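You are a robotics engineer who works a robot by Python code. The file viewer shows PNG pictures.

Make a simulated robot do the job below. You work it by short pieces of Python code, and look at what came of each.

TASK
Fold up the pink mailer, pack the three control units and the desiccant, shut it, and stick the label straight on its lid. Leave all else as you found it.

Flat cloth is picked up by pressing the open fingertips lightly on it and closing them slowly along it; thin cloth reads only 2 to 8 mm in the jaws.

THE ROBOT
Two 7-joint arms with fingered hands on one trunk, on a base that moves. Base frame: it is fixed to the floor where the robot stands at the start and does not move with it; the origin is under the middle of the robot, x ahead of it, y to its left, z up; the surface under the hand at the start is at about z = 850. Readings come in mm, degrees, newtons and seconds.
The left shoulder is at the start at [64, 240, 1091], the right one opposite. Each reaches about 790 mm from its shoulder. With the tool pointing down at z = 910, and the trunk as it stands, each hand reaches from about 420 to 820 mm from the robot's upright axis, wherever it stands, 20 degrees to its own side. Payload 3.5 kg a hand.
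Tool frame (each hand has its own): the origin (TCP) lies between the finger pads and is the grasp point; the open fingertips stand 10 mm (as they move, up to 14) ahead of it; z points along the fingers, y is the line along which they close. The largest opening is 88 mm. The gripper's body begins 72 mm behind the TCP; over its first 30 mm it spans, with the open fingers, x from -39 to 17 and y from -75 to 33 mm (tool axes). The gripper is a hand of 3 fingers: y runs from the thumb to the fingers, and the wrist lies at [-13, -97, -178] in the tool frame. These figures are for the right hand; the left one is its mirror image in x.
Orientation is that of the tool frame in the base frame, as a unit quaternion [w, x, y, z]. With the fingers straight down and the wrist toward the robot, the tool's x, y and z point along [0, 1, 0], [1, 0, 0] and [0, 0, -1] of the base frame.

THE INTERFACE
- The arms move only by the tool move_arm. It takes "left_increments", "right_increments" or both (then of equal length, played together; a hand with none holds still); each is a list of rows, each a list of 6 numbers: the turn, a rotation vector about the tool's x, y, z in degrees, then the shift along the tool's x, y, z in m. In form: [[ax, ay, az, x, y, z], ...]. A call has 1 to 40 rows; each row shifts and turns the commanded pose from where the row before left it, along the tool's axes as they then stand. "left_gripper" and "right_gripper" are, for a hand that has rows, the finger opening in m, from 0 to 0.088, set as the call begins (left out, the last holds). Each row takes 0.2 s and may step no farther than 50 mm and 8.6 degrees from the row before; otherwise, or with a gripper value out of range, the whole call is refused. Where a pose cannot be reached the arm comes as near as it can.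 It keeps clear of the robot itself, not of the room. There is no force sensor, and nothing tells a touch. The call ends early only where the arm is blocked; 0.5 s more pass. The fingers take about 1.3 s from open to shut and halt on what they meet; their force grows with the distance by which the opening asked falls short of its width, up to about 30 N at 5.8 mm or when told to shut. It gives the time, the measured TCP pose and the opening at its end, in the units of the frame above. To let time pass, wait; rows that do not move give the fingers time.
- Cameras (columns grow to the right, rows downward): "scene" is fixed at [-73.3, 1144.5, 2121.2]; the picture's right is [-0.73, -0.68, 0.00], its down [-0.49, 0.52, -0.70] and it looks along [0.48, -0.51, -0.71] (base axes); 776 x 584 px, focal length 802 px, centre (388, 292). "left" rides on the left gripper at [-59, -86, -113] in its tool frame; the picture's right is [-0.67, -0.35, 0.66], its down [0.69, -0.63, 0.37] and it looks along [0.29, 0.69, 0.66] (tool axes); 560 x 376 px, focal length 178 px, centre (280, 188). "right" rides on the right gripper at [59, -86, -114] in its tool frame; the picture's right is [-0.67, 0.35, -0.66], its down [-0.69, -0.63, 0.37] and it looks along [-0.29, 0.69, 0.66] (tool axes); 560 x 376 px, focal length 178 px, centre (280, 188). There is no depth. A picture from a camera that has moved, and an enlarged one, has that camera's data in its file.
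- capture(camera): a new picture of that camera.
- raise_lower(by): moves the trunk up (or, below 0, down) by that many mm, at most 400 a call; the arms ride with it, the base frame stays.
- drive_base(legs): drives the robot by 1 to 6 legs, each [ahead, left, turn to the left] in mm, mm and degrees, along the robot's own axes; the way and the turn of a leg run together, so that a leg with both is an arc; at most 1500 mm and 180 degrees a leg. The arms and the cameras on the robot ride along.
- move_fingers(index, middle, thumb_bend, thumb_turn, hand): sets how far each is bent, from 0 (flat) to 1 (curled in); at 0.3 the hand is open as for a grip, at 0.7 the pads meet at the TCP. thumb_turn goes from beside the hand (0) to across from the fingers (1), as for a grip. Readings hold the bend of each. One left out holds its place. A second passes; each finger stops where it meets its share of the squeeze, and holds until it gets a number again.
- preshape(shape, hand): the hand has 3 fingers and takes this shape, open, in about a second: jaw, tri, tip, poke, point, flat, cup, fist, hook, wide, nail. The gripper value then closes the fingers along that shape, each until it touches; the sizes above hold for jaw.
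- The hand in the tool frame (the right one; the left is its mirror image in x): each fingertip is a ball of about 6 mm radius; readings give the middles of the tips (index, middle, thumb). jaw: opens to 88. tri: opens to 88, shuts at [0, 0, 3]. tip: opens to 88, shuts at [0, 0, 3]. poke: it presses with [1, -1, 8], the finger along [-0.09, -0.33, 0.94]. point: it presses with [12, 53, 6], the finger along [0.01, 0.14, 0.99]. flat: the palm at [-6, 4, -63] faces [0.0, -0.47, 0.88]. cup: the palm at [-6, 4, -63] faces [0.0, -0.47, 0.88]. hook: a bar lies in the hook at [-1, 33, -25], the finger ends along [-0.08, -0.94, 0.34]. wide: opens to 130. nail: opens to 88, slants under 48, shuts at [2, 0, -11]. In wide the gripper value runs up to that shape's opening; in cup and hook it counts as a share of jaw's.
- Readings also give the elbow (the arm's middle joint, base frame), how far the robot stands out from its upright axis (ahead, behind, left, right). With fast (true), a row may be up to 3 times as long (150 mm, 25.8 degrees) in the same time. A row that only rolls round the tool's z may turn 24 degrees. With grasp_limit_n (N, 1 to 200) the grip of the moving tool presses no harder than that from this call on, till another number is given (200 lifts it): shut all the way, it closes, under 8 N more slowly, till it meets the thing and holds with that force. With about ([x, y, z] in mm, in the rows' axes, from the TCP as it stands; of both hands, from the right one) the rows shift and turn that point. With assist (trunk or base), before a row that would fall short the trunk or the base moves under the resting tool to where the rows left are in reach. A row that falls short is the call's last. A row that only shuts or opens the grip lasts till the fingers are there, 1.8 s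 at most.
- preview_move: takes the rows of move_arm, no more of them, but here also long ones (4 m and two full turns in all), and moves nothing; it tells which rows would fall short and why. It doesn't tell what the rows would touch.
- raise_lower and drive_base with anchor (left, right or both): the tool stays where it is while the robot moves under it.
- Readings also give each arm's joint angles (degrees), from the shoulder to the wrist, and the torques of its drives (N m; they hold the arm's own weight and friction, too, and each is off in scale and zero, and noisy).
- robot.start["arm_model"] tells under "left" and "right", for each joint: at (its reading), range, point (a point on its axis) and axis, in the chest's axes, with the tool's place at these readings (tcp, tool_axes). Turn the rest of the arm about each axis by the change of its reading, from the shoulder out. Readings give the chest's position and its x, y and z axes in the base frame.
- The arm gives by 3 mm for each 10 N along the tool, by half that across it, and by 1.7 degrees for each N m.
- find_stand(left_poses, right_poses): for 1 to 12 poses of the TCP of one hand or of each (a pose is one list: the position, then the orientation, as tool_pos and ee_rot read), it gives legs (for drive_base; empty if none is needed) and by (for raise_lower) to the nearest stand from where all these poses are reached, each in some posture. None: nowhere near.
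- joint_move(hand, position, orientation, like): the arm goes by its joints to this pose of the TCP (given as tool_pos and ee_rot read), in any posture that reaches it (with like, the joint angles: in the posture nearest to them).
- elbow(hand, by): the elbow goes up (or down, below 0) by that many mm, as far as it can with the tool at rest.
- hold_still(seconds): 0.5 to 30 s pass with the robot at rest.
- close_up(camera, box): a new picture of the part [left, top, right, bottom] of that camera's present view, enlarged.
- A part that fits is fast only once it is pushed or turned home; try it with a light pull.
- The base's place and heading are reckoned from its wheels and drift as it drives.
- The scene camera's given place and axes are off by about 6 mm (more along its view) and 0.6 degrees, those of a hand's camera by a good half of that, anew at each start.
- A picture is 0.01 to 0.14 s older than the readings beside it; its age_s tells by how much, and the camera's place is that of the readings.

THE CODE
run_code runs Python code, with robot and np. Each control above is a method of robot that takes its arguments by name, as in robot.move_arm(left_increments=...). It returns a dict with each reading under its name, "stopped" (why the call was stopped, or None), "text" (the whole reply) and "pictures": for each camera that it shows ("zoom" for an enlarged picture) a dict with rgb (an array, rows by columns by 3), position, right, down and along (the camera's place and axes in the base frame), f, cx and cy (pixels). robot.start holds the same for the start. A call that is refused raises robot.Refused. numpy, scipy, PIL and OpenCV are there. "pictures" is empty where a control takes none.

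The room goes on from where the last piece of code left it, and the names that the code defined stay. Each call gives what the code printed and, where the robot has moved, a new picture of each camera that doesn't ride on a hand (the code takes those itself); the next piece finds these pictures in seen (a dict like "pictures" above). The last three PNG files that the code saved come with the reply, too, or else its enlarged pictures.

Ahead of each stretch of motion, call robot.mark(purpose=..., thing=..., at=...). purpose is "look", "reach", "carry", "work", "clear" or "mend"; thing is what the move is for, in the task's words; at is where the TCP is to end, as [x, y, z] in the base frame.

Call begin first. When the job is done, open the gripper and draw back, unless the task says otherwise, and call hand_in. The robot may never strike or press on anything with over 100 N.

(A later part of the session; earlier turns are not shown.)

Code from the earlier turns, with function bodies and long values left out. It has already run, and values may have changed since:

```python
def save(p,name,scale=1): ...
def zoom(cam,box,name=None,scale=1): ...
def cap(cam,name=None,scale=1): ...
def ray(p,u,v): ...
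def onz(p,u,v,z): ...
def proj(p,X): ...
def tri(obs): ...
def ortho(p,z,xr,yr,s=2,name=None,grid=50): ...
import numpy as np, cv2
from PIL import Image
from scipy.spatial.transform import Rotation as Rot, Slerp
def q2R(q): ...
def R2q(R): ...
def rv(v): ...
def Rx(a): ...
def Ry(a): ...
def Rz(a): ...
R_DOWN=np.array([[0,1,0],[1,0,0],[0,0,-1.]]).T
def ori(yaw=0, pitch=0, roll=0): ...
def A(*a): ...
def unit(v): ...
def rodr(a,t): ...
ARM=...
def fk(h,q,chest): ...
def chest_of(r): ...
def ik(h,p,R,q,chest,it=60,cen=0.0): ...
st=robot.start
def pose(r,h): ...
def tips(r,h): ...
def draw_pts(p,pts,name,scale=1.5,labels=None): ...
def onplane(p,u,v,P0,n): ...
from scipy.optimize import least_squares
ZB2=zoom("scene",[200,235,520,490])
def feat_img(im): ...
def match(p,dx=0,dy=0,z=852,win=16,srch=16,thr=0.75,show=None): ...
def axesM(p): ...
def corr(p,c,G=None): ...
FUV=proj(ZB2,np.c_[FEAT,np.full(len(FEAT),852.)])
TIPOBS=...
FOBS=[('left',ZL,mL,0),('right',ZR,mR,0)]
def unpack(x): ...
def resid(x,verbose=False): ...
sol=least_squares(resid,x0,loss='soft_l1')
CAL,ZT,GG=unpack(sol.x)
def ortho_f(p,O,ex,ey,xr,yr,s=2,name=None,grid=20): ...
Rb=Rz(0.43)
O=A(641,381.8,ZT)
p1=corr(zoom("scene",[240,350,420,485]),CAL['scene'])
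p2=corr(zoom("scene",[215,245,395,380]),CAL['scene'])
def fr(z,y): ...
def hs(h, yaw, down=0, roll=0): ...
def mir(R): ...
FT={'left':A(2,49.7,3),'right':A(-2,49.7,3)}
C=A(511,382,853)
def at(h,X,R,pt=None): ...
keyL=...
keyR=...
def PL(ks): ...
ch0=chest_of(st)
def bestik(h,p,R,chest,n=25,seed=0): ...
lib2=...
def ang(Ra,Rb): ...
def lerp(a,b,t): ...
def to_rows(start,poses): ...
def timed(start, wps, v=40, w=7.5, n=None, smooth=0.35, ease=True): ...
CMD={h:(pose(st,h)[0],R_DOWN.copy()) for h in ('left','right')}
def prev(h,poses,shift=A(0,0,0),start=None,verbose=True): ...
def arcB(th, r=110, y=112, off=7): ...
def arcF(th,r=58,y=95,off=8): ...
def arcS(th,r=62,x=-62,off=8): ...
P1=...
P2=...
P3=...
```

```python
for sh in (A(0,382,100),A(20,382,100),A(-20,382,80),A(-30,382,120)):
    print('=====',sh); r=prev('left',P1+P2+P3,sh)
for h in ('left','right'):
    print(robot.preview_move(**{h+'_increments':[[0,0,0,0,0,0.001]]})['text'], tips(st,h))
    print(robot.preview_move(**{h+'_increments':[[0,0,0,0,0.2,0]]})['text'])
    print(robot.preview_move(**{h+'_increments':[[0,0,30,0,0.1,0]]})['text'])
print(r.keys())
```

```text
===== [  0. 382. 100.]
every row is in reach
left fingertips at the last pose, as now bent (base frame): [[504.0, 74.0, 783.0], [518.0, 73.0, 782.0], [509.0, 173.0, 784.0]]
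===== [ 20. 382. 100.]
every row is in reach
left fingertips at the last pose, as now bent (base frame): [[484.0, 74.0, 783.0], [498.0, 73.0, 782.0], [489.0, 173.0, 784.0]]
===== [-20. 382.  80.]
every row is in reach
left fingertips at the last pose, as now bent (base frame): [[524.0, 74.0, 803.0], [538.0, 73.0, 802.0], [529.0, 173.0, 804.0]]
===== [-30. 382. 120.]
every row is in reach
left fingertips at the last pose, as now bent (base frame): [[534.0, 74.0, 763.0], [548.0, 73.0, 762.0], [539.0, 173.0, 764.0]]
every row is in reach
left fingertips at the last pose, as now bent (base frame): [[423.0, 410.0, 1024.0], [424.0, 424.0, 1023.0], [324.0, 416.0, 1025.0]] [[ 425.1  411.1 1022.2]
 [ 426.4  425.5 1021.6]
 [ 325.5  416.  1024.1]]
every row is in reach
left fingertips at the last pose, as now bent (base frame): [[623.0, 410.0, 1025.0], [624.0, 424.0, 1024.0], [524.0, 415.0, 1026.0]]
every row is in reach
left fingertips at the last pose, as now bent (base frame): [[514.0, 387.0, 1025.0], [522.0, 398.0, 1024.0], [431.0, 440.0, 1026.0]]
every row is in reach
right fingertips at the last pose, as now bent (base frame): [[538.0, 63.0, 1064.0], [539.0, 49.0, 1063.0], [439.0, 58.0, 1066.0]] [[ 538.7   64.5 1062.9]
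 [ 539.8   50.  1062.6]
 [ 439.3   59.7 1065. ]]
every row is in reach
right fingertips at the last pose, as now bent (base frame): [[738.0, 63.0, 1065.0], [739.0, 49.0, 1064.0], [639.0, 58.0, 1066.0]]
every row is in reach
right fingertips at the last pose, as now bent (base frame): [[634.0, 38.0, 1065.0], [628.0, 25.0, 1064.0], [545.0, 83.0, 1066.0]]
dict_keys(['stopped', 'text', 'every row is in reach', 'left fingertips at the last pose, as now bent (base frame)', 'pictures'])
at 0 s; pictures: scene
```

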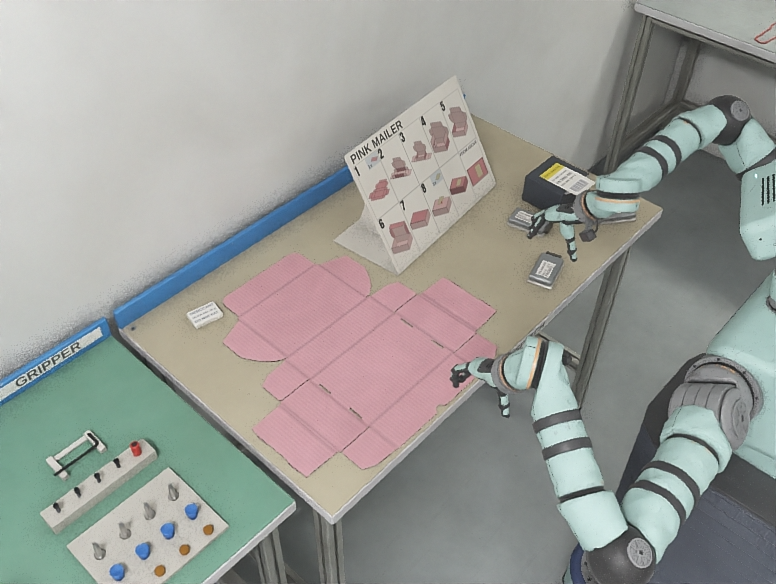

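```python
robot.mark(purpose="reach",thing="pink mailer",at=[613,360,862])
r=robot.drive_base(legs=[[0,380,0]]); print(r['stopped'])
r=robot.raise_lower(by=100); print(r['text']); LAST=r
```

```text
None
t: 4.6
left_tool_pos: [373.7, 809.3, 1122.9]
left_ee_rot: [-0.002, 0.705, 0.709, 0.0]
left_opening: 87.8
left_shape: jaw
left_bend: [0.3, 0.3, 0.3, 0.97]
left_fingertips: [[-5.2, 49.1, 2.7], [9.3, 50.4, 3.3], [-0.5, -50.5, 0.8]]
left_joint angles: [-23.7, 92.1, 47.7, 123.2, 111.1, -86.0, 55.4]
left_joint torques: [3.47, 8.09, 5.3, -0.81, -0.03, 0.13, 0.03]
left_elbow: [21.2, 928.1, 1226.5]
right_tool_pos: [491.3, 453.6, 1164.1]
right_ee_rot: [-0.002, 0.704, 0.71, -0.001]
right_opening: 87.7
right_shape: jaw
right_bend: [0.3, 0.3, 0.3, 0.97]
right_fingertips: [[5.2, 49.2, 2.8], [-9.3, 50.3, 3.1], [0.4, -50.2, 0.9]]
right_joint angles: [131.4, 32.1, -98.5, 91.5, -112.4, 81.2, -115.4]
right_joint torques: [11.87, 5.47, 4.64, -3.62, -0.45, -0.35, 0.11]
right_elbow: [300.4, 171.2, 1403.3]
trunk travel left (down, up): [-275.0, 180.0]
robot x, y, heading: [-2.7, 389.7, 0.6]
stands out: [555.0, 230.0, 610.0, 299.0]
chest position: [-0.7, 392.2, 1196.4]
chest axes: [[0.9958, 0.0073, -0.0916], [-0.0076, 1.0, -0.0019], [0.0916, 0.0026, 0.9958]]
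at 5 s; pictures: scene
```

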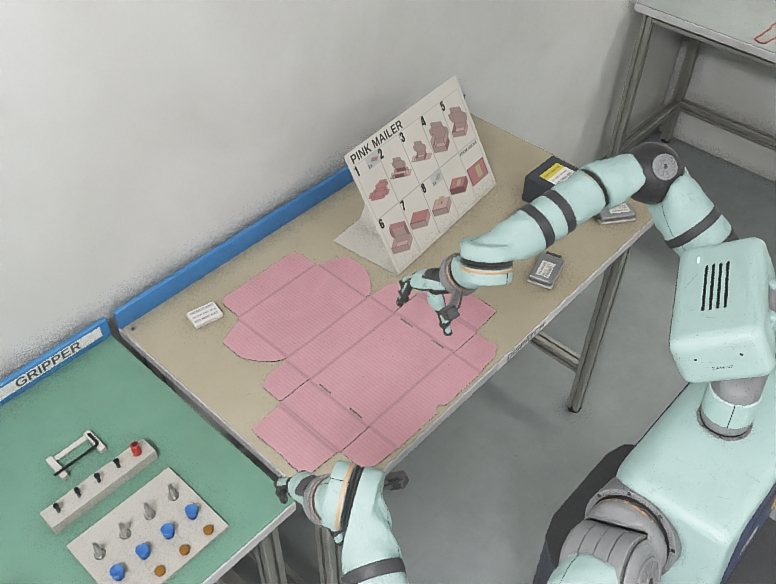

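```python
def sync(r=None):
    r=r or LAST
    for h in ('left','right'): CMD[h]=pose(r,h)
sync()
L1=cap("left","l.png",2); R1=cap("right","r.png",2)
ZH2=zoom("scene",[385,250,515,350]); ZH3=zoom("scene",[265,440,395,540])
prev('left',P1+P2+P3)
for h in ('left','right'):
    print(robot.preview_move(**{h+'_increments':[[0,0,0,0,0,0.0]]})['text'], tips(LAST,h))
draw_pts(corr(ZH2,CAL['scene']),tips(LAST,'right'),"c1.png")
```

```text
every row is in reach
left fingertips at the last pose, as now bent (base frame): [[504.0, 456.0, 887.0], [518.0, 455.0, 886.0], [509.0, 555.0, 887.0]]
every row is in reach
left fingertips at the last pose, as now bent (base frame): [[420.0, 804.0, 1125.0], [421.0, 818.0, 1123.0], [321.0, 809.0, 1126.0]] [[ 422.8  804.4 1120. ]
 [ 424.   818.9 1119.5]
 [ 323.2  808.5 1122.2]]
every row is in reach
right fingertips at the last pose, as now bent (base frame): [[537.0, 457.0, 1165.0], [538.0, 443.0, 1164.0], [438.0, 452.0, 1167.0]] [[ 540.4  459.2 1161.1]
 [ 541.7  444.7 1160.8]
 [ 441.1  453.6 1163.4]]
at 5 s; pictures: scene, l.png, r.png, c1.png
```

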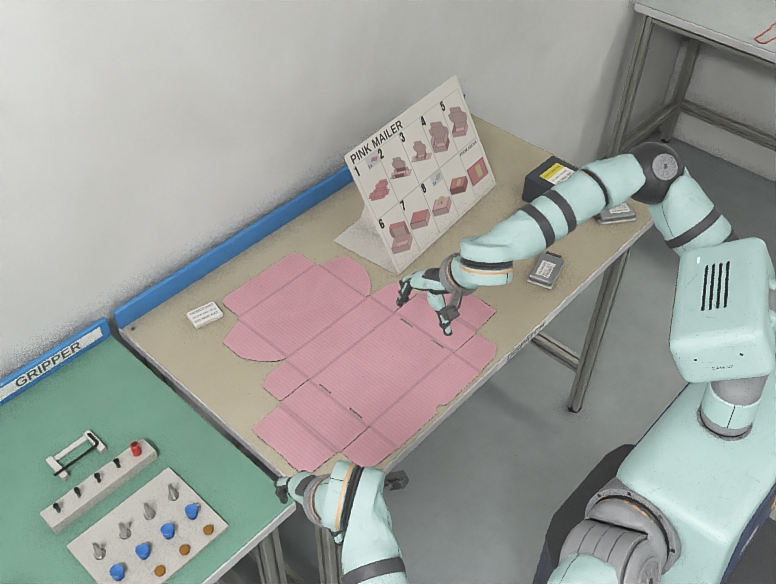

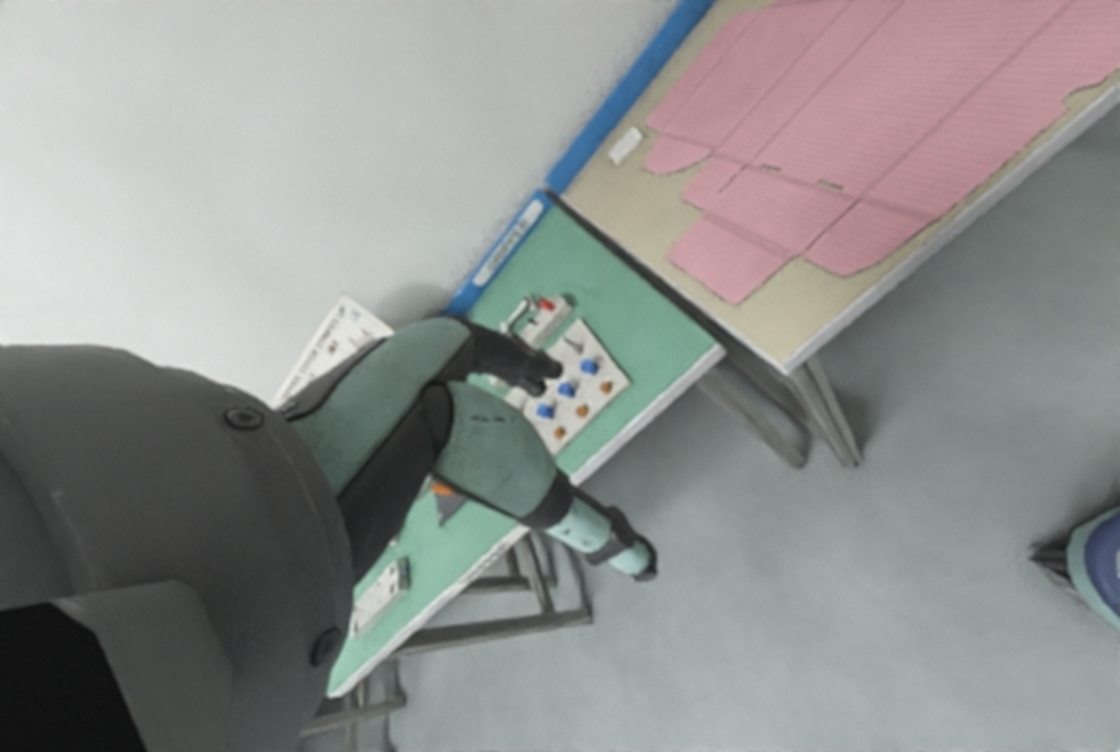

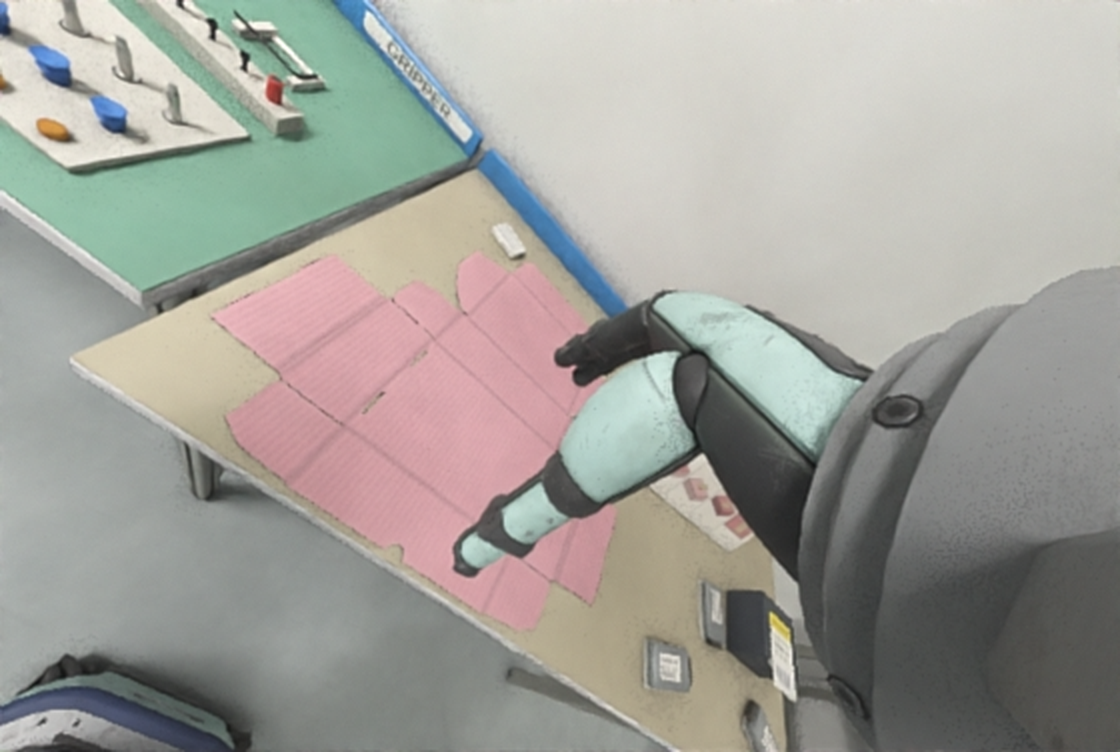

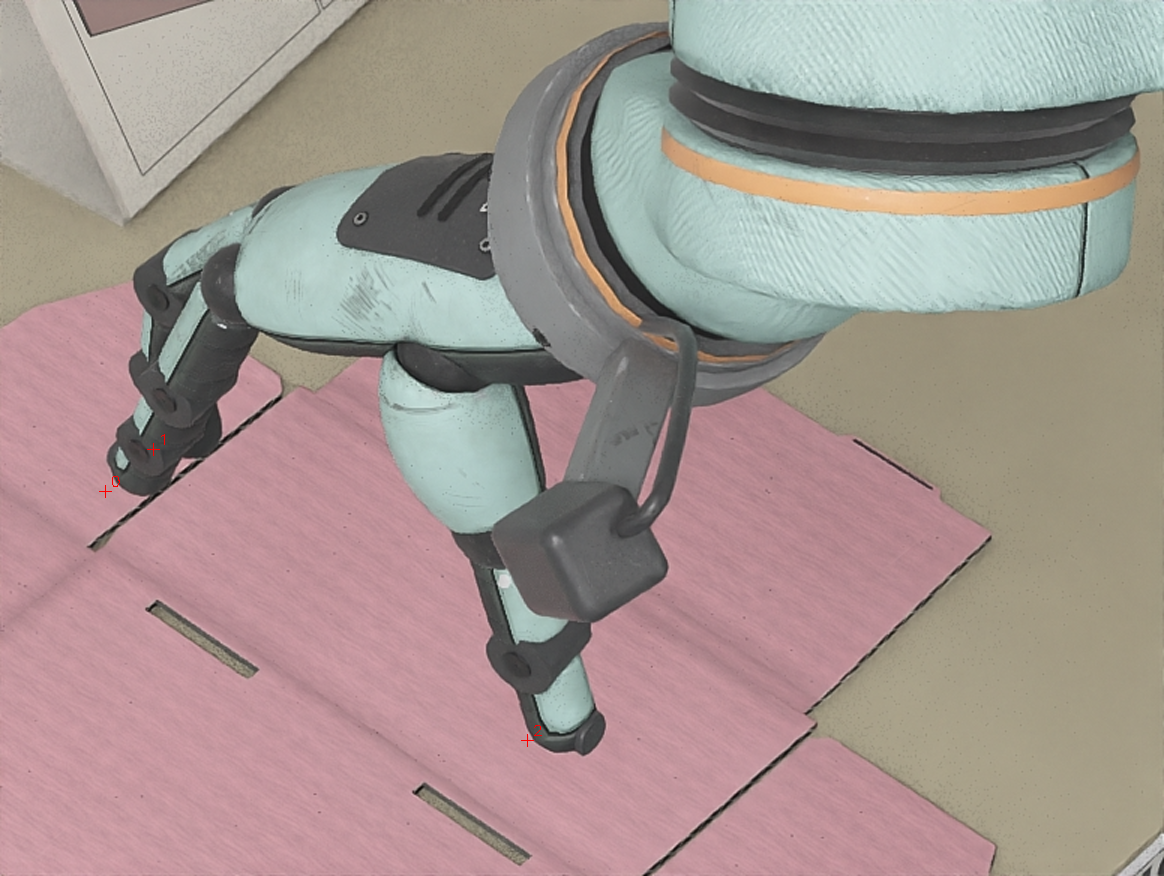

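```python
ZL2=zoom("left",[310,0,560,170]); ZR2=zoom("right",[90,110,330,325])
m2=match(ZL2,dx=-5,dy=0,srch=22); m3=match(ZR2,dx=-5,dy=0,srch=22)
print(len(m2),len(m3))
FOBS+=[('left',ZL2,m2,1),('right',ZR2,m3,1)]
t1=tips(LAST,'right')
TIPOBS+=[('scene',ZH2,A(142,464)/1.5,t1[0],3,1),('scene',ZH2,A(189,426)/1.5,t1[1],4,1),('scene',ZH2,A(564,718)/1.5,t1[2],3,1)]
def refit(v=True):
    global sol,CAL,ZT,GG
    sol=least_squares(resid,sol.x,loss='soft_l1'); 
    if v: resid(sol.x,True)
    CAL,ZT,GG=unpack(sol.x)
    with np.printoptions(precision=2): print(CAL,ZT,GG, np.sqrt(np.diag(np.linalg.inv(sol.jac.T@sol.jac)))[18:])
    sc=corr(ZB2,CAL['scene'],GG[1]); Q=np.array([onz(sc,*uv,ZT) for uv in FUV[:4]]); print(Q,Q.mean(0),np.degrees(np.arctan2(-(Q[0,0]+Q[1,0]-Q[2,0]-Q[3,0]),Q[0,1]+Q[1,1]-Q[2,1]-Q[3,1])))
refit()
```

```text
16 16
scene [2.7 2. ]
scene [ 4.4 -0.6]
scene [-1.1  2.8]
scene [-4.8  5.8]
scene [ 0.8 -0.6]
right [0.4 1.9]
right [ 0.2 -0. ]
right [ 1.8 -3.8]
left [0.2 0.5]
left [-0.7 -0.7]
left [-1.5 -1.1]
scene [-0.4  0.2]
scene [-0.2 -2.2]
scene [-0.8 -1.9]
left feat rms 1.0157729344777373 15
right feat rms 0.8244658740063946 12
left feat rms 1.8123964444013998 16
right feat rms 0.8077877262412132 16
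{'scene': array([-2.73, -8.16, 10.98, -0.14,  0.4 , -0.62]), 'left': array([-5.04, -0.86, -3.47,  0.18,  0.35, -0.21]), 'right': array([ 4.75,  3.39,  2.42, -0.08, -0.09,  0.39])} 854.339611760887 {0: None, 1: array([ 0.31, 10.44,  0.31])} [1.19 0.74 0.82 0.11]
[[681.  514.7 854.3]
 [595.1 513.5 854.3]
 [684.  272.2 854.3]
 [598.  270.8 854.3]] [639.5 392.8 854.3] 0.6926624466681863
at 5 s; pictures: 060_zoom.png, 061_zoom.png
```

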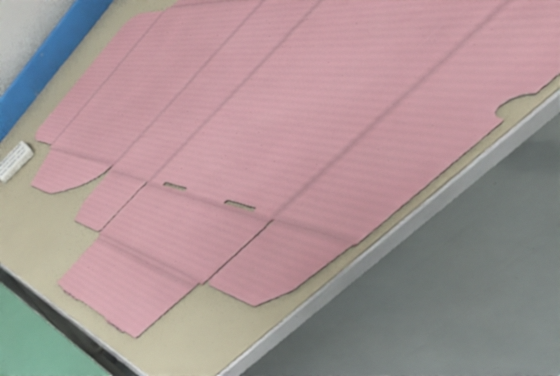

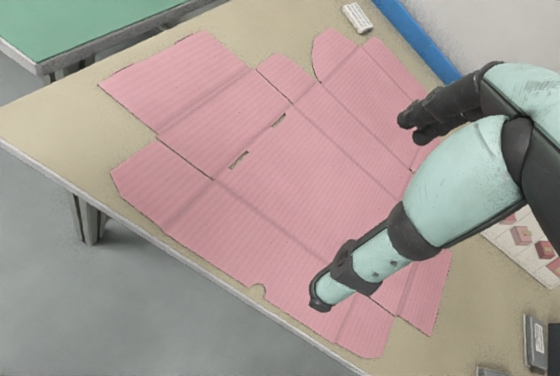

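```python
def SC(p): return corr(p,CAL['scene'],GG[1])
def HC(p,h): return corr(p,CAL[h])
def status(r=None,hands=('left','right')):
    r=r or LAST
    if r.get('stopped'): print('STOPPED:',r['stopped'])
    for h in hands:
        p,R=pose(r,h); print(h,'pos',p,'err',p-CMD[h][0],'rot',np.degrees(Rot.from_matrix(R@CMD[h][1].T).as_rotvec()),'open',r[h+'_opening'],'q',np.round(r[h+'_joint angles']),'elb',np.round(r[h+'_elbow']))
def run(left=None,right=None,lg=None,rg=None,check=True,quiet=False,**kw):
    global LAST
    P={'left':left,'right':right}; n=max(len(v) for v in P.values() if v is not None); args={}
    for h,v in P.items():
        if v is not None:
            v=list(v)+[v[-1]]*(n-len(v)); P[h]=v; args[h+'_increments']=to_rows(CMD[h],v)
            a=np.array(args[h+'_increments']); assert np.linalg.norm(a[:,:3],axis=1).max()<8.6 and np.linalg.norm(a[:,3:],axis=1).max()<0.05,(h,'step too big')
    assert n<=40,n
    if check:
        pr=robot.preview_move(**args)
        if 'every row is in reach' not in pr['text']: print(pr['text']); raise RuntimeError('not in reach')
    if lg is not None: args['left_gripper']=lg/1000
    if rg is not None: args['right_gripper']=rg/1000
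    LAST=robot.move_arm(**args,**kw)
    for h,v in P.items():
        if v is not None: CMD[h]=(v[-1][0].copy(),v[-1][1].copy())
    if not quiet or LAST['stopped']: print('t',LAST['t'],'rows',n); status()
    return LAST
def cmd_tips(h):
    pr=robot.preview_move(**{h+'_increments':[[0,0,0,0,0,0]]}); return np.array([v for k,v in pr.items() if 'fingertips' in k][0])
def cmd_off(h):
    p,R=CMD[h]; return cmd_tips(h)-(p+np.array(LAST[h+'_fingertips'])@R.T)
C0=A(639.5,392.8,853.5); Rb=Rz(0.7)
RH=ori(30,1.2)
pr_=C0+Rb@A(-26.5,-10,9+25)
wr=[(A(590,400,980),ori(20)),(pr_,RH,30)]
Lw=at('left',A(655,650,955),hs('left',-70,18,-45))
wl=[(A(480,760,1090),lerp(CMD['left'],Lw,0.35)[1]),Lw]
a=timed(CMD['left'],wl); b=timed(CMD['right'],wr,n=len(a)); print(len(a))
robot.mark(purpose="reach",thing="pink mailer",at=pr_.tolist())
run(a,b); print(cmd_off('left'),cmd_off('right'))
```

```text
14
t 9.2 rows 14
left pos [624.8 630.2 995.7] err [-1.4 -0.3  5. ] rot [-0.1  0.2  0. ] open 87.8 q [ 44.  54. -28.  85.  90. -60. 119.] elb [ 227.  840. 1077.]
right pos [611.4 379.8 892.5] err [-1.7 -2.7  5. ] rot [-0.1 -0.4 -0.2] open 87.7 q [  93.   29. -105.   70. -119.   34. -138.] elb [ 362.  127. 1207.]
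[[-1.9 -0.3  4.7]
 [-2.1 -0.8  5.5]
 [-2.  -0.3  4.3]] [[-2.2 -3.6  5.3]
 [-2.4 -2.6  4.5]
 [-1.5 -2.7  3.5]]
at 9 s; pictures: scene
```

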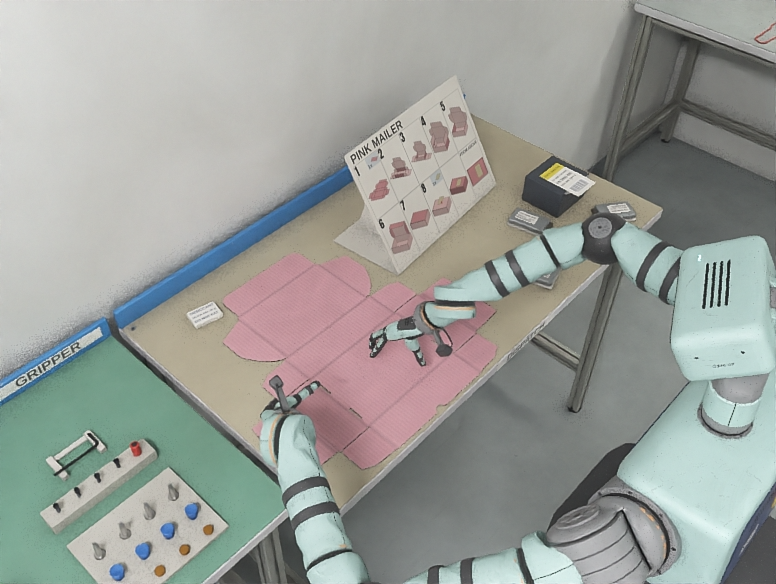

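```python
sync()
L2=cap("left","l.png",2); R2=cap("right","r.png",2)
m4=match(HC(L2,'left'),dx=-3,dy=0,srch=12); m5=match(HC(R2,'right'),dx=-3,dy=0,srch=12)
print(len(m4),len(m5))
FOBS+=[('left',L2,m4,1),('right',R2,m5,1)]
refit()
ZH4=zoom("scene",[345,290,475,390])
draw_pts(SC(ZH4),tips(LAST,'right'),"c1.png")
```

```text
16 14
scene [5.9 2.3]
scene [ 6.3 -0.3]
scene [ 1.1 -0.4]
scene [-2.7  2.8]
scene [ 1.  -4.2]
right [-1.1  2.6]
right [-1.3  0.7]
right [-0.8 -3.6]
left [1.5 0.7]
left [ 0.7 -0.7]
left [-0.8 -2.6]
scene [-0.   3.1]
scene [0.1 0.7]
scene [-2.3  0.7]
left feat rms 1.1828833345963308 15
right feat rms 1.3053915192176404 12
left feat rms 1.8907792578611937 16
right feat rms 0.8255169055522878 16
left feat rms 1.1193578636303996 16
right feat rms 1.519984646045775 14
{'scene': array([ 0.42, -9.74,  4.02, -0.21,  0.21, -0.67]), 'left': array([-5.22, -1.65, -4.67, -0.04,  0.23, -0.12]), 'right': array([ 5.49,  3.31,  2.08, -0.01, -0.1 ,  0.29])} 852.0813857459344 {0: None, 1: array([0.65, 8.73, 0.31])} [0.64 0.55 0.51 0.08]
[[683.1 514.9 852.1]
 [596.6 513.5 852.1]
 [686.4 271.3 852.1]
 [599.9 269.7 852.1]] [641.5 392.4 852.1] 0.7881414504761015
at 9 s; pictures: l.png, r.png, c1.png
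```

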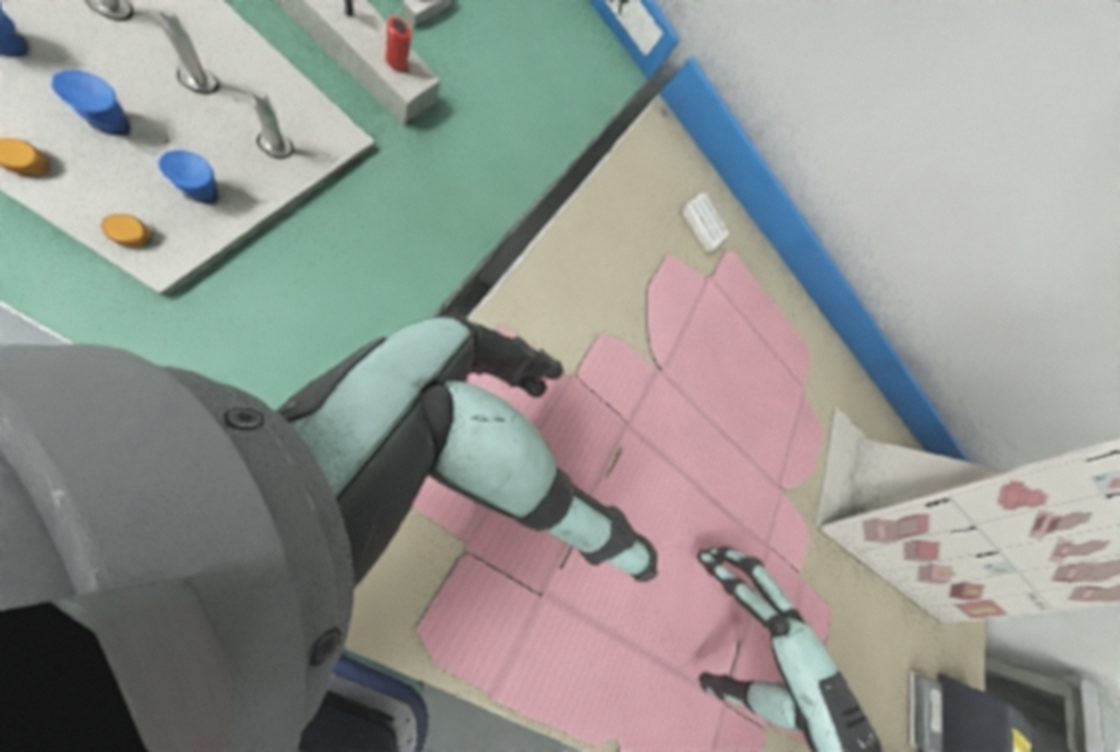

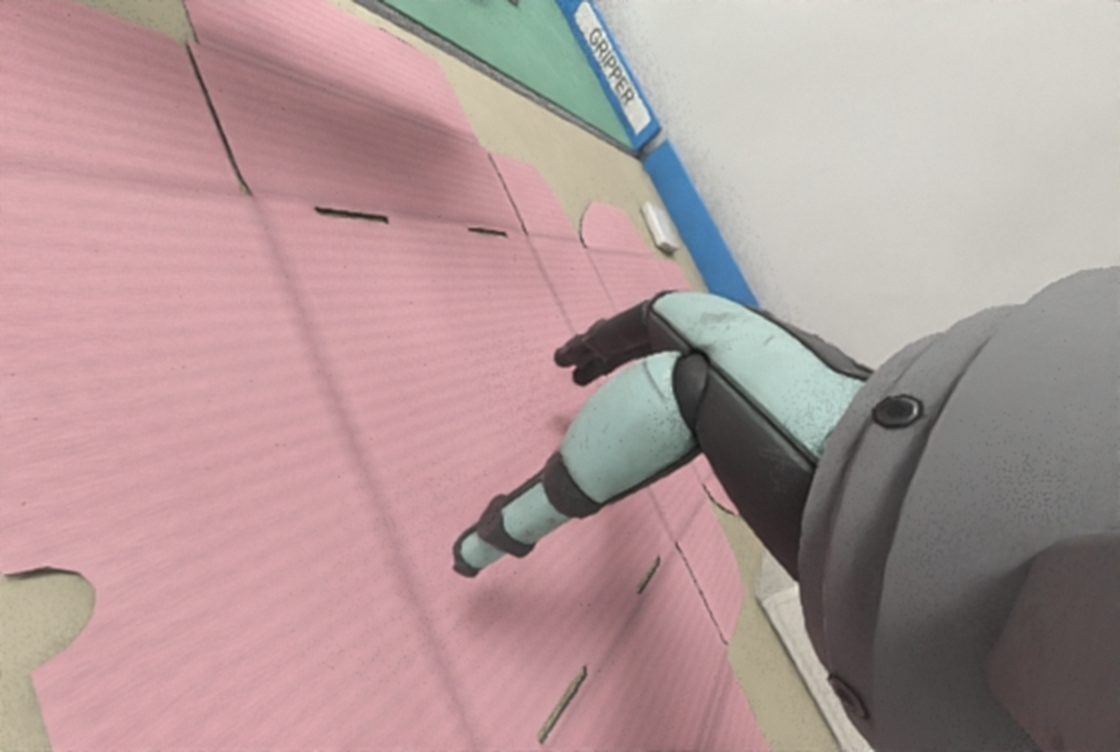

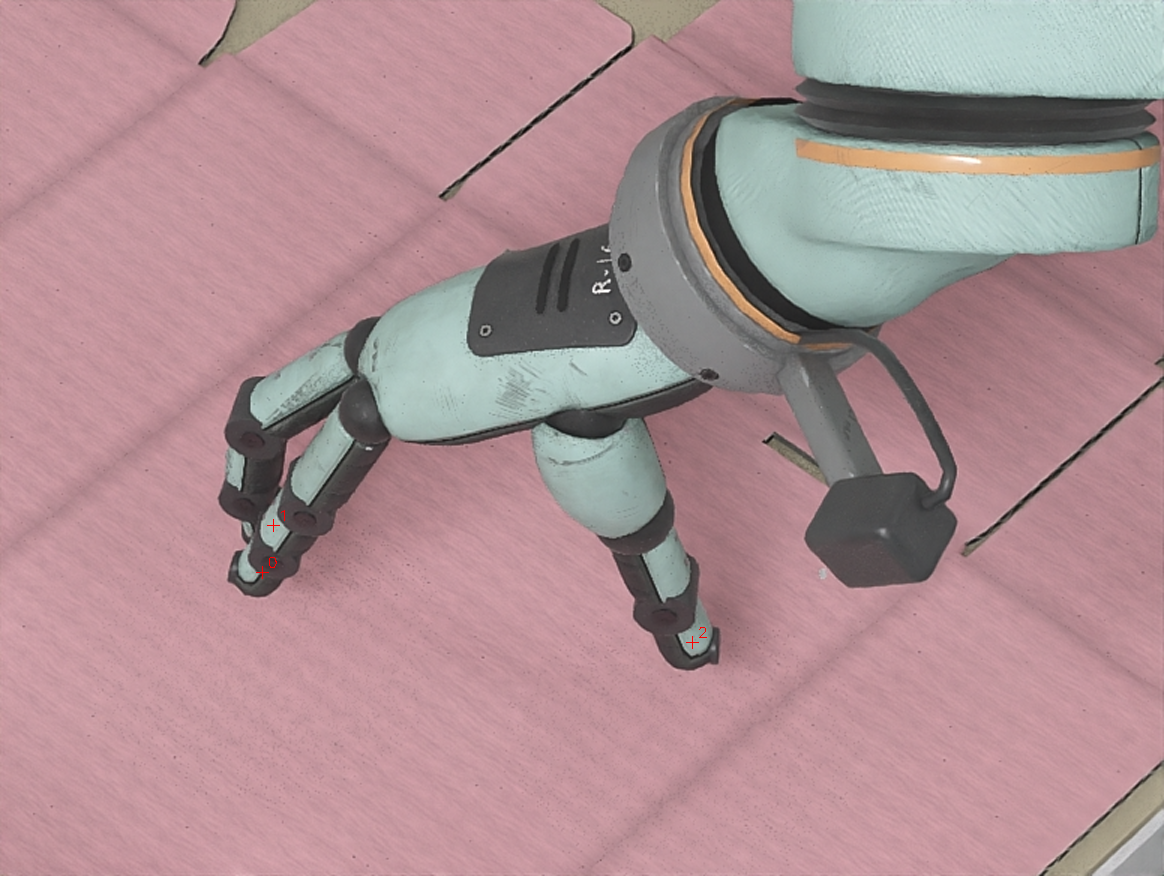

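```python
C0=A(641.3,392.4,852); Rb=Rz(0.8)
pe=SC(zoom("scene",[330,380,490,525])); ortho(pe,850.3,(450,520),(330,700),3.5,"o0.png",grid=10)
pc=C0+Rb@A(-26.5,-10,6)
robot.mark(purpose="reach",thing="pink mailer",at=pc.tolist())
run(right=timed(CMD['right'],[(pc+A(0,0,8),RH,14),(pc,RH,4)]))
print(tips(LAST,'right'),LAST['right_fingertips'],LAST['right_joint torques'])
```

```text
t 10.5 rows 5
left pos [624.6 630.5 996.5] err [-0.2  0.3  0.8] rot [ 0.2 -0.1 -0.1] open 87.8 q [ 44.  53. -28.  85.  90. -60. 119.] elb [ 227.  840. 1077.]
right pos [614.7 381.6 860.8] err [-0.2 -0.4  2.8] rot [ 0.1 -0.2 -0.2] open 87.5 q [  89.   26. -105.   64. -118.   31. -139.] elb [ 356.  138. 1182.]
[[654.8 410.6 859.2]
 [663.  398.6 859. ]
 [570.5 355.9 858.1]] [[5.2, 49.2, 2.8], [-9.3, 50.3, 3.1], [-0.3, -51.2, 1.4]] [10.94, 2.92, 1.82, -0.65, 0.06, 0.36, 0.03]
at 10 s; pictures: scene, o0.png
```

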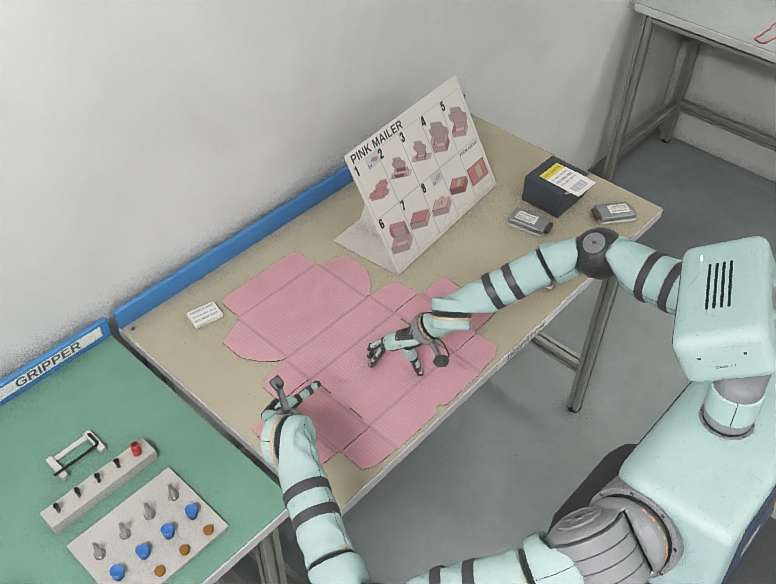

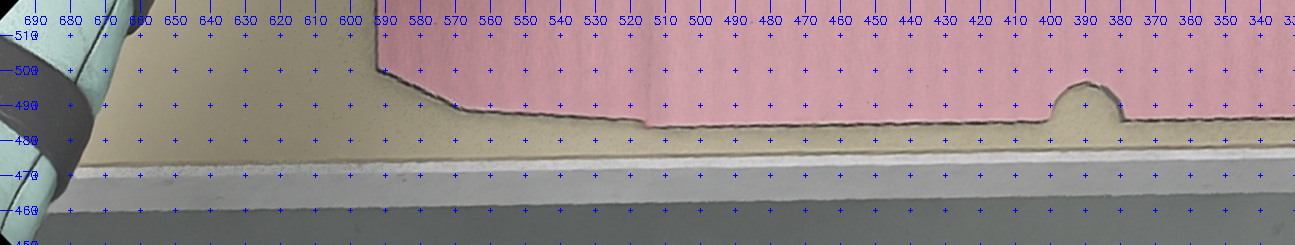

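```python
pd=CMD['right'][0]+Rb@A(-129,0,0)
robot.mark(purpose="work",thing="pink mailer",at=pd.tolist())
run(right=timed(CMD['right'],[(pd,RH,15)]))
print(tips(LAST,'right'),LAST['right_fingertips'],LAST['right_joint torques'])
pz=SC(zoom("scene",[230,260,560,520])); ortho(pz,852,(330,930),(80,720),2,"o0.png");
```

```text
t 12.9 rows 10
left pos [624.1 629.8 994.8] err [-0.7 -0.4 -0.9] rot [ 0.1 -0.   0. ] open 87.8 q [ 44.  54. -28.  85.  90. -60. 119.] elb [ 227.  840. 1077.]
right pos [487.5 379.7 860. ] err [ 1.5 -0.5  2. ] rot [ 0.1 -0.4 -0.3] open 88.3 q [  88.   37. -104.  101. -160.   52. -107.] elb [ 353.   85. 1196.]
[[527.7 408.7 858.6]
 [537.5 397.9 858.1]
 [444.2 354.7 857.9]] [[5.2, 49.2, 2.8], [-9.0, 52.4, 3.4], [-0.2, -50.0, 0.7]] [9.77, 1.59, 2.79, 1.47, 0.67, -0.08, 0.05]
at 13 s; pictures: scene, o0.png
```

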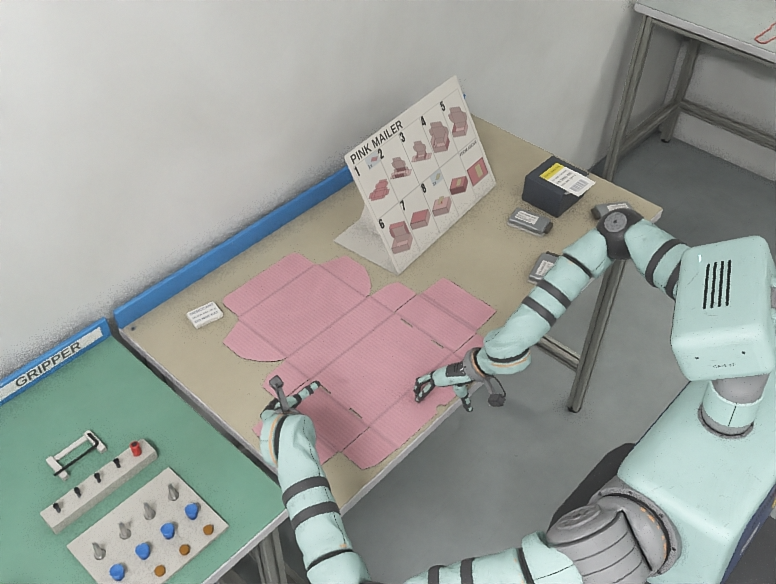

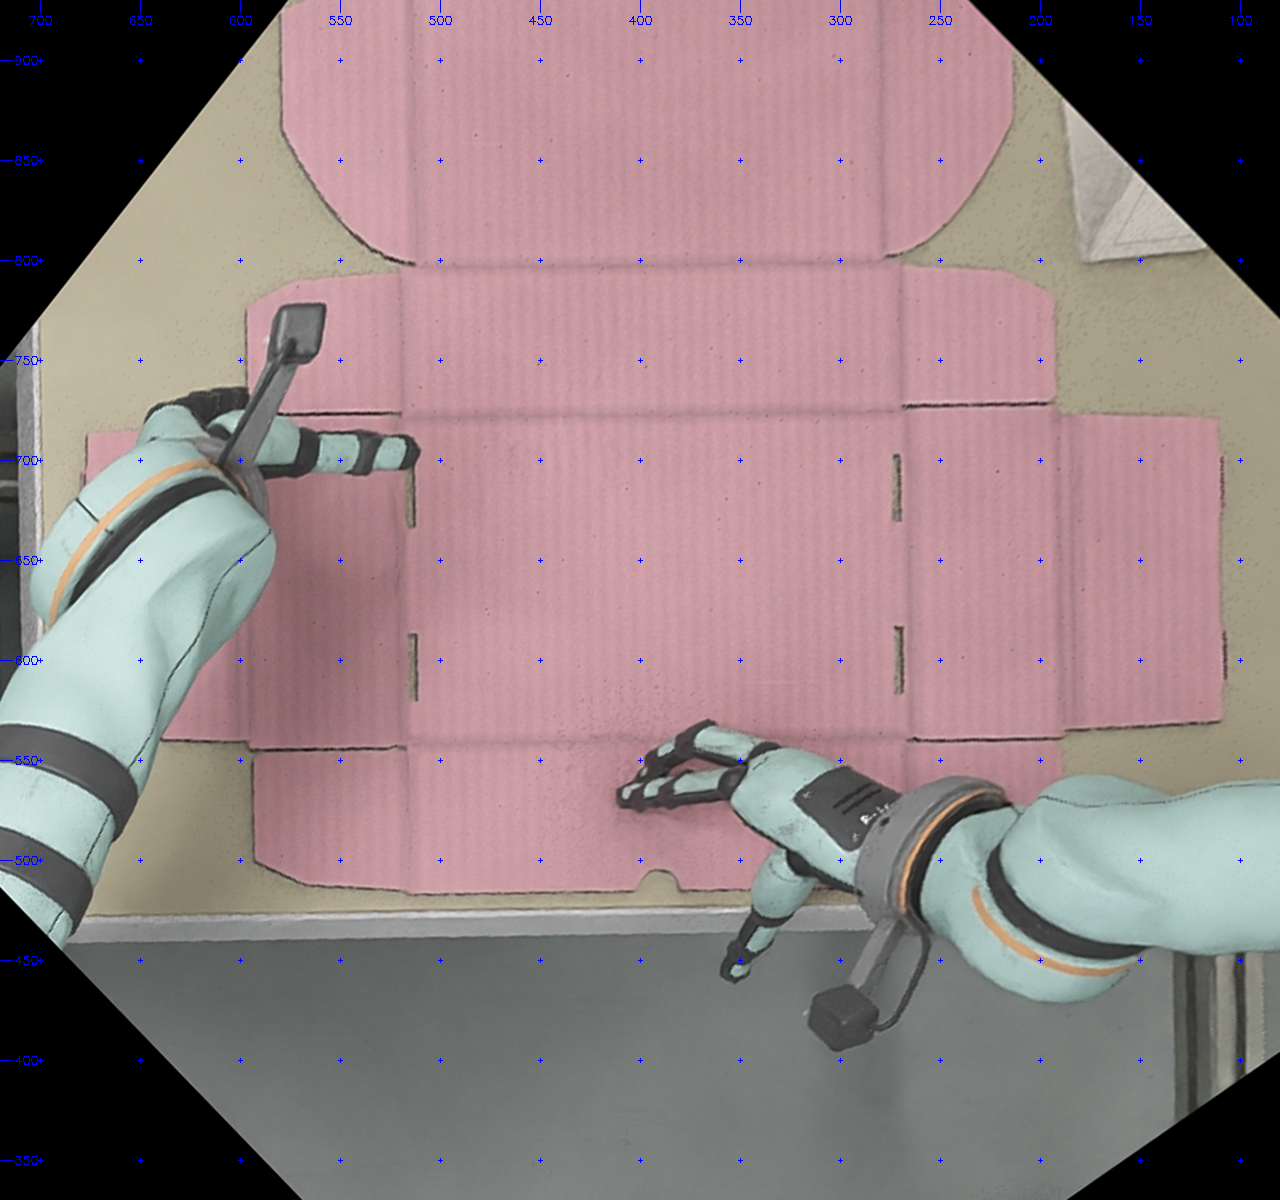

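```python
LOG=[]
FREE=[('left',st['left_joint angles'],chest_of(st),st['left_joint torques']),('right',st['right_joint angles'],chest_of(st),st['right_joint torques'])]
chx=(A(-0.7,392.2,1196.4),Rot.from_matrix(np.array([[0.9958,0.0073,-0.0916],[-0.0076,1.0,-0.0019],[0.0916,0.0026,0.9958]]).T).as_matrix())
FREE+=[('left',[-23.7,92.1,47.7,123.2,111.1,-86.0,55.4],chx,[3.47,8.09,5.3,-0.81,-0.03,0.13,0.03]),('right',[131.4,32.1,-98.5,91.5,-112.4,81.2,-115.4],chx,[11.87,5.47,4.64,-3.62,-0.45,-0.35,0.11]),('left',LAST['left_joint angles'],chest_of(LAST),LAST['left_joint torques'])]
def greg(h,q,ch):
    p,R,pts,axs=fk(h,q,ch); s=1 if h=='right' else -1
    cs=[(3,(pts[1]+pts[3])/2),(4,pts[3]+(pts[5]-pts[3])*0.3),(5,pts[5]),(7,p+R@A(-13*s,-40,-100)),(7,p+R@A(59*s,-86,-114))]
    M=np.zeros((7,len(cs)))
    for k,(n,c) in enumerate(cs):
        for i in range(n): M[i,k]=axs[i]@np.cross((c-pts[i])/1000,A(0,0,9.81))
    return M
def gfit():
    global GM
    W=1/A(.5,.4,.3,.2,.08,.08,.05)
    X=np.vstack([greg(h,q,ch)*W[:,None] for h,q,ch,t in FREE]); y=np.concatenate([np.array(t)*W for h,q,ch,t in FREE])
    GM=np.linalg.lstsq(X,y,rcond=None)[0]; return ((X@GM-y).reshape(-1,7)/W)
with np.printoptions(precision=2): print(gfit(),GM)
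def force(h,r=None,pt=A(0,0,8),q=None,tq=None,full=False):
    r=r or LAST; q=r[h+'_joint angles'] if q is None else q; tq=np.array(r[h+'_joint torques'] if tq is None else tq); ch=chest_of(r)
    p,R,pts,axs=fk(h,q,ch); d=tq-greg(h,q,ch)@GM; c=p+R@pt
    J=np.cross(axs,(c-pts)/1000); W=1/A(.6,.5,.4,.25,.1,.1,.06)
    F=np.linalg.lstsq(J*W[:,None],-d*W,rcond=None)[0]
    return (F,d+J@F) if full else F
print(force('right',pt=A(-9,52,8),full=True)); print(force('right',pt=A(0,20,8),q=[89,26,-105,64,-118,31,-139],tq=[10.94,2.92,1.82,-0.65,0.06,0.36,0.03],full=True))
zoom("scene",[395,345,495,420],"c1.png",1.5); cap("left","l.png",2);
```

```text
[[ 0.09 -0.43 -0.03  0.11  0.01  0.07  0.04]
 [ 0.21  0.23 -0.35  0.18  0.01  0.08 -0.06]
 [ 0.26  0.16  0.26 -0.33 -0.07  0.1   0.02]
 [ 0.13  0.15  0.01  0.27  0.16  0.2  -0.06]
 [-0.15  0.02  0.24  0.11  0.06  0.09  0.04]] [0.71 2.8  0.25 0.57 0.11]
(array([ 1.9, -0.8,  6.8]), array([ 0.3, -0.3, -0.1,  0. , -0. ,  0. ,  0. ]))
(array([-2. , -0.9,  9.9]), array([ 0.3, -0. , -0.3,  0.1, -0. ,  0. ,  0. ]))
at 13 s; pictures: c1.png, l.png
```

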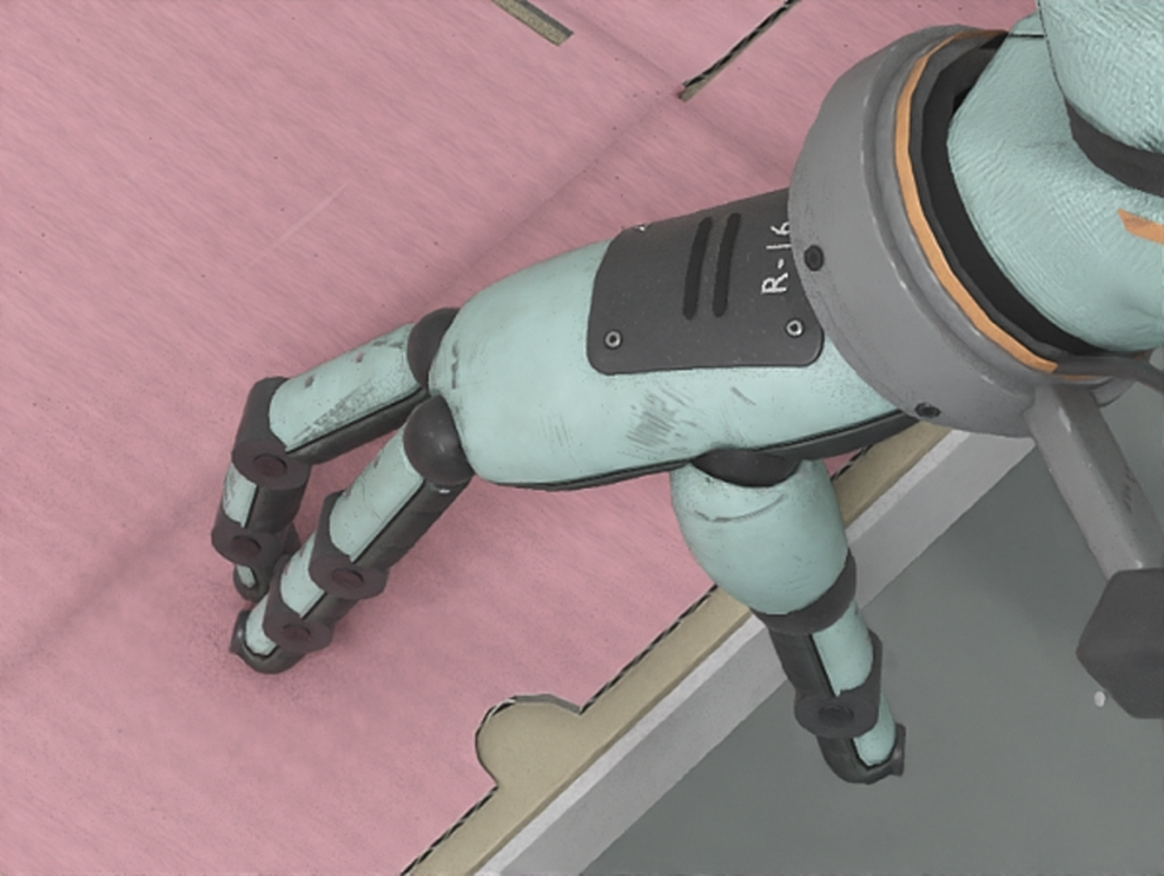

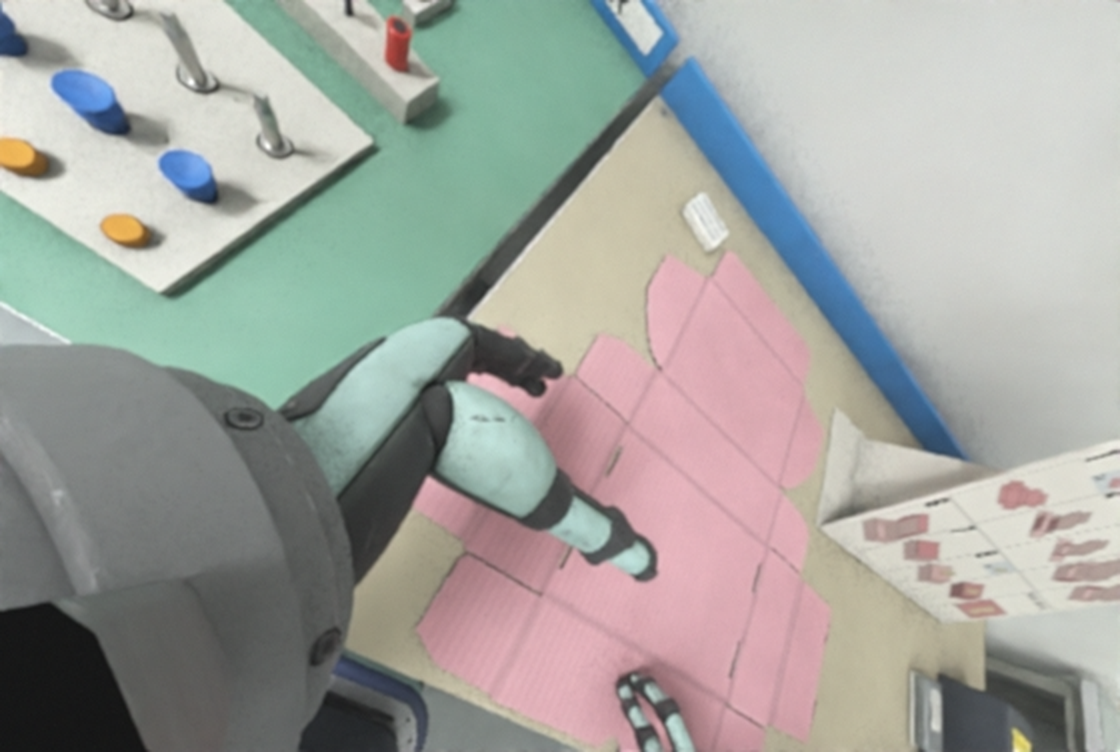

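```python
IDX={'right':A(5.2,49.2,2.8),'left':A(-5.2,49.1,2.7)}
RK={'right':ori(20,-5,-10)}; RK['left']=mir(RK['right'])
def B(x,y,z=0): return C0+Rb@A(x,y,z)
tgt={h:at(h,B(90,s*245,3.2),RK[h],IDX[h]) for h,s in(('left',1),('right',-1))}
up=lambda P,d:(P[0]+A(0,0,d),P[1])
b=timed(CMD['right'],[(CMD['right'][0]+A(5,-5,25),RH,20),up(tgt['right'],30),up(tgt['right'],8)+(15,),tgt['right']+(5,)])
a=timed(CMD['left'],[up(tgt['left'],45),up(tgt['left'],8)+(15,),tgt['left']+(5,)])
n=max(len(a),len(b)); print(len(a),len(b))
b=timed(CMD['right'],[(CMD['right'][0]+A(5,-5,25),RH,20),up(tgt['right'],30),up(tgt['right'],8)+(15,),tgt['right']+(5,)],n=n)
robot.mark(purpose="reach",thing="pink mailer",at=tgt['right'][0].tolist())
run(a,b)
for h in ('left','right'): print(tips(LAST,h),force(h,pt=IDX[h]))
zoom("scene",[260,270,520,465],"c1.png",1.5);
```

```text
21 14
right hand would fall short: row 15, 16, 17 (row 15: joint 7 at its end (1 is at the shoulder); short by 17.0 mm and 1.0 degrees; another posture of the arm reaches the last pose; with assist the robot looks for a place from which the rows are in reach)
left fingertips at the last pose, as now bent (base frame): [[728.0, 639.0, 856.0], [734.0, 652.0, 858.0], [636.0, 675.0, 866.0]]
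right fingertips at the last pose, as now bent (base frame): [[734.0, 149.0, 855.0], [742.0, 137.0, 856.0], [643.0, 112.0, 866.0]]
Traceback (most recent call last):
  File "code24", line 11, in <module>
    run(a,b)
    ~~~^^^^^
  File "code19", line 18, in run
    if 'every row is in reach' not in pr['text']: print(pr['text']); raise RuntimeError('not in reach')
                                                                     ^^^^^^^^^^^^^^^^^^^^^^^^^^^^^^^^^^
RuntimeError: not in reach
at 13 s; pictures: scene
```

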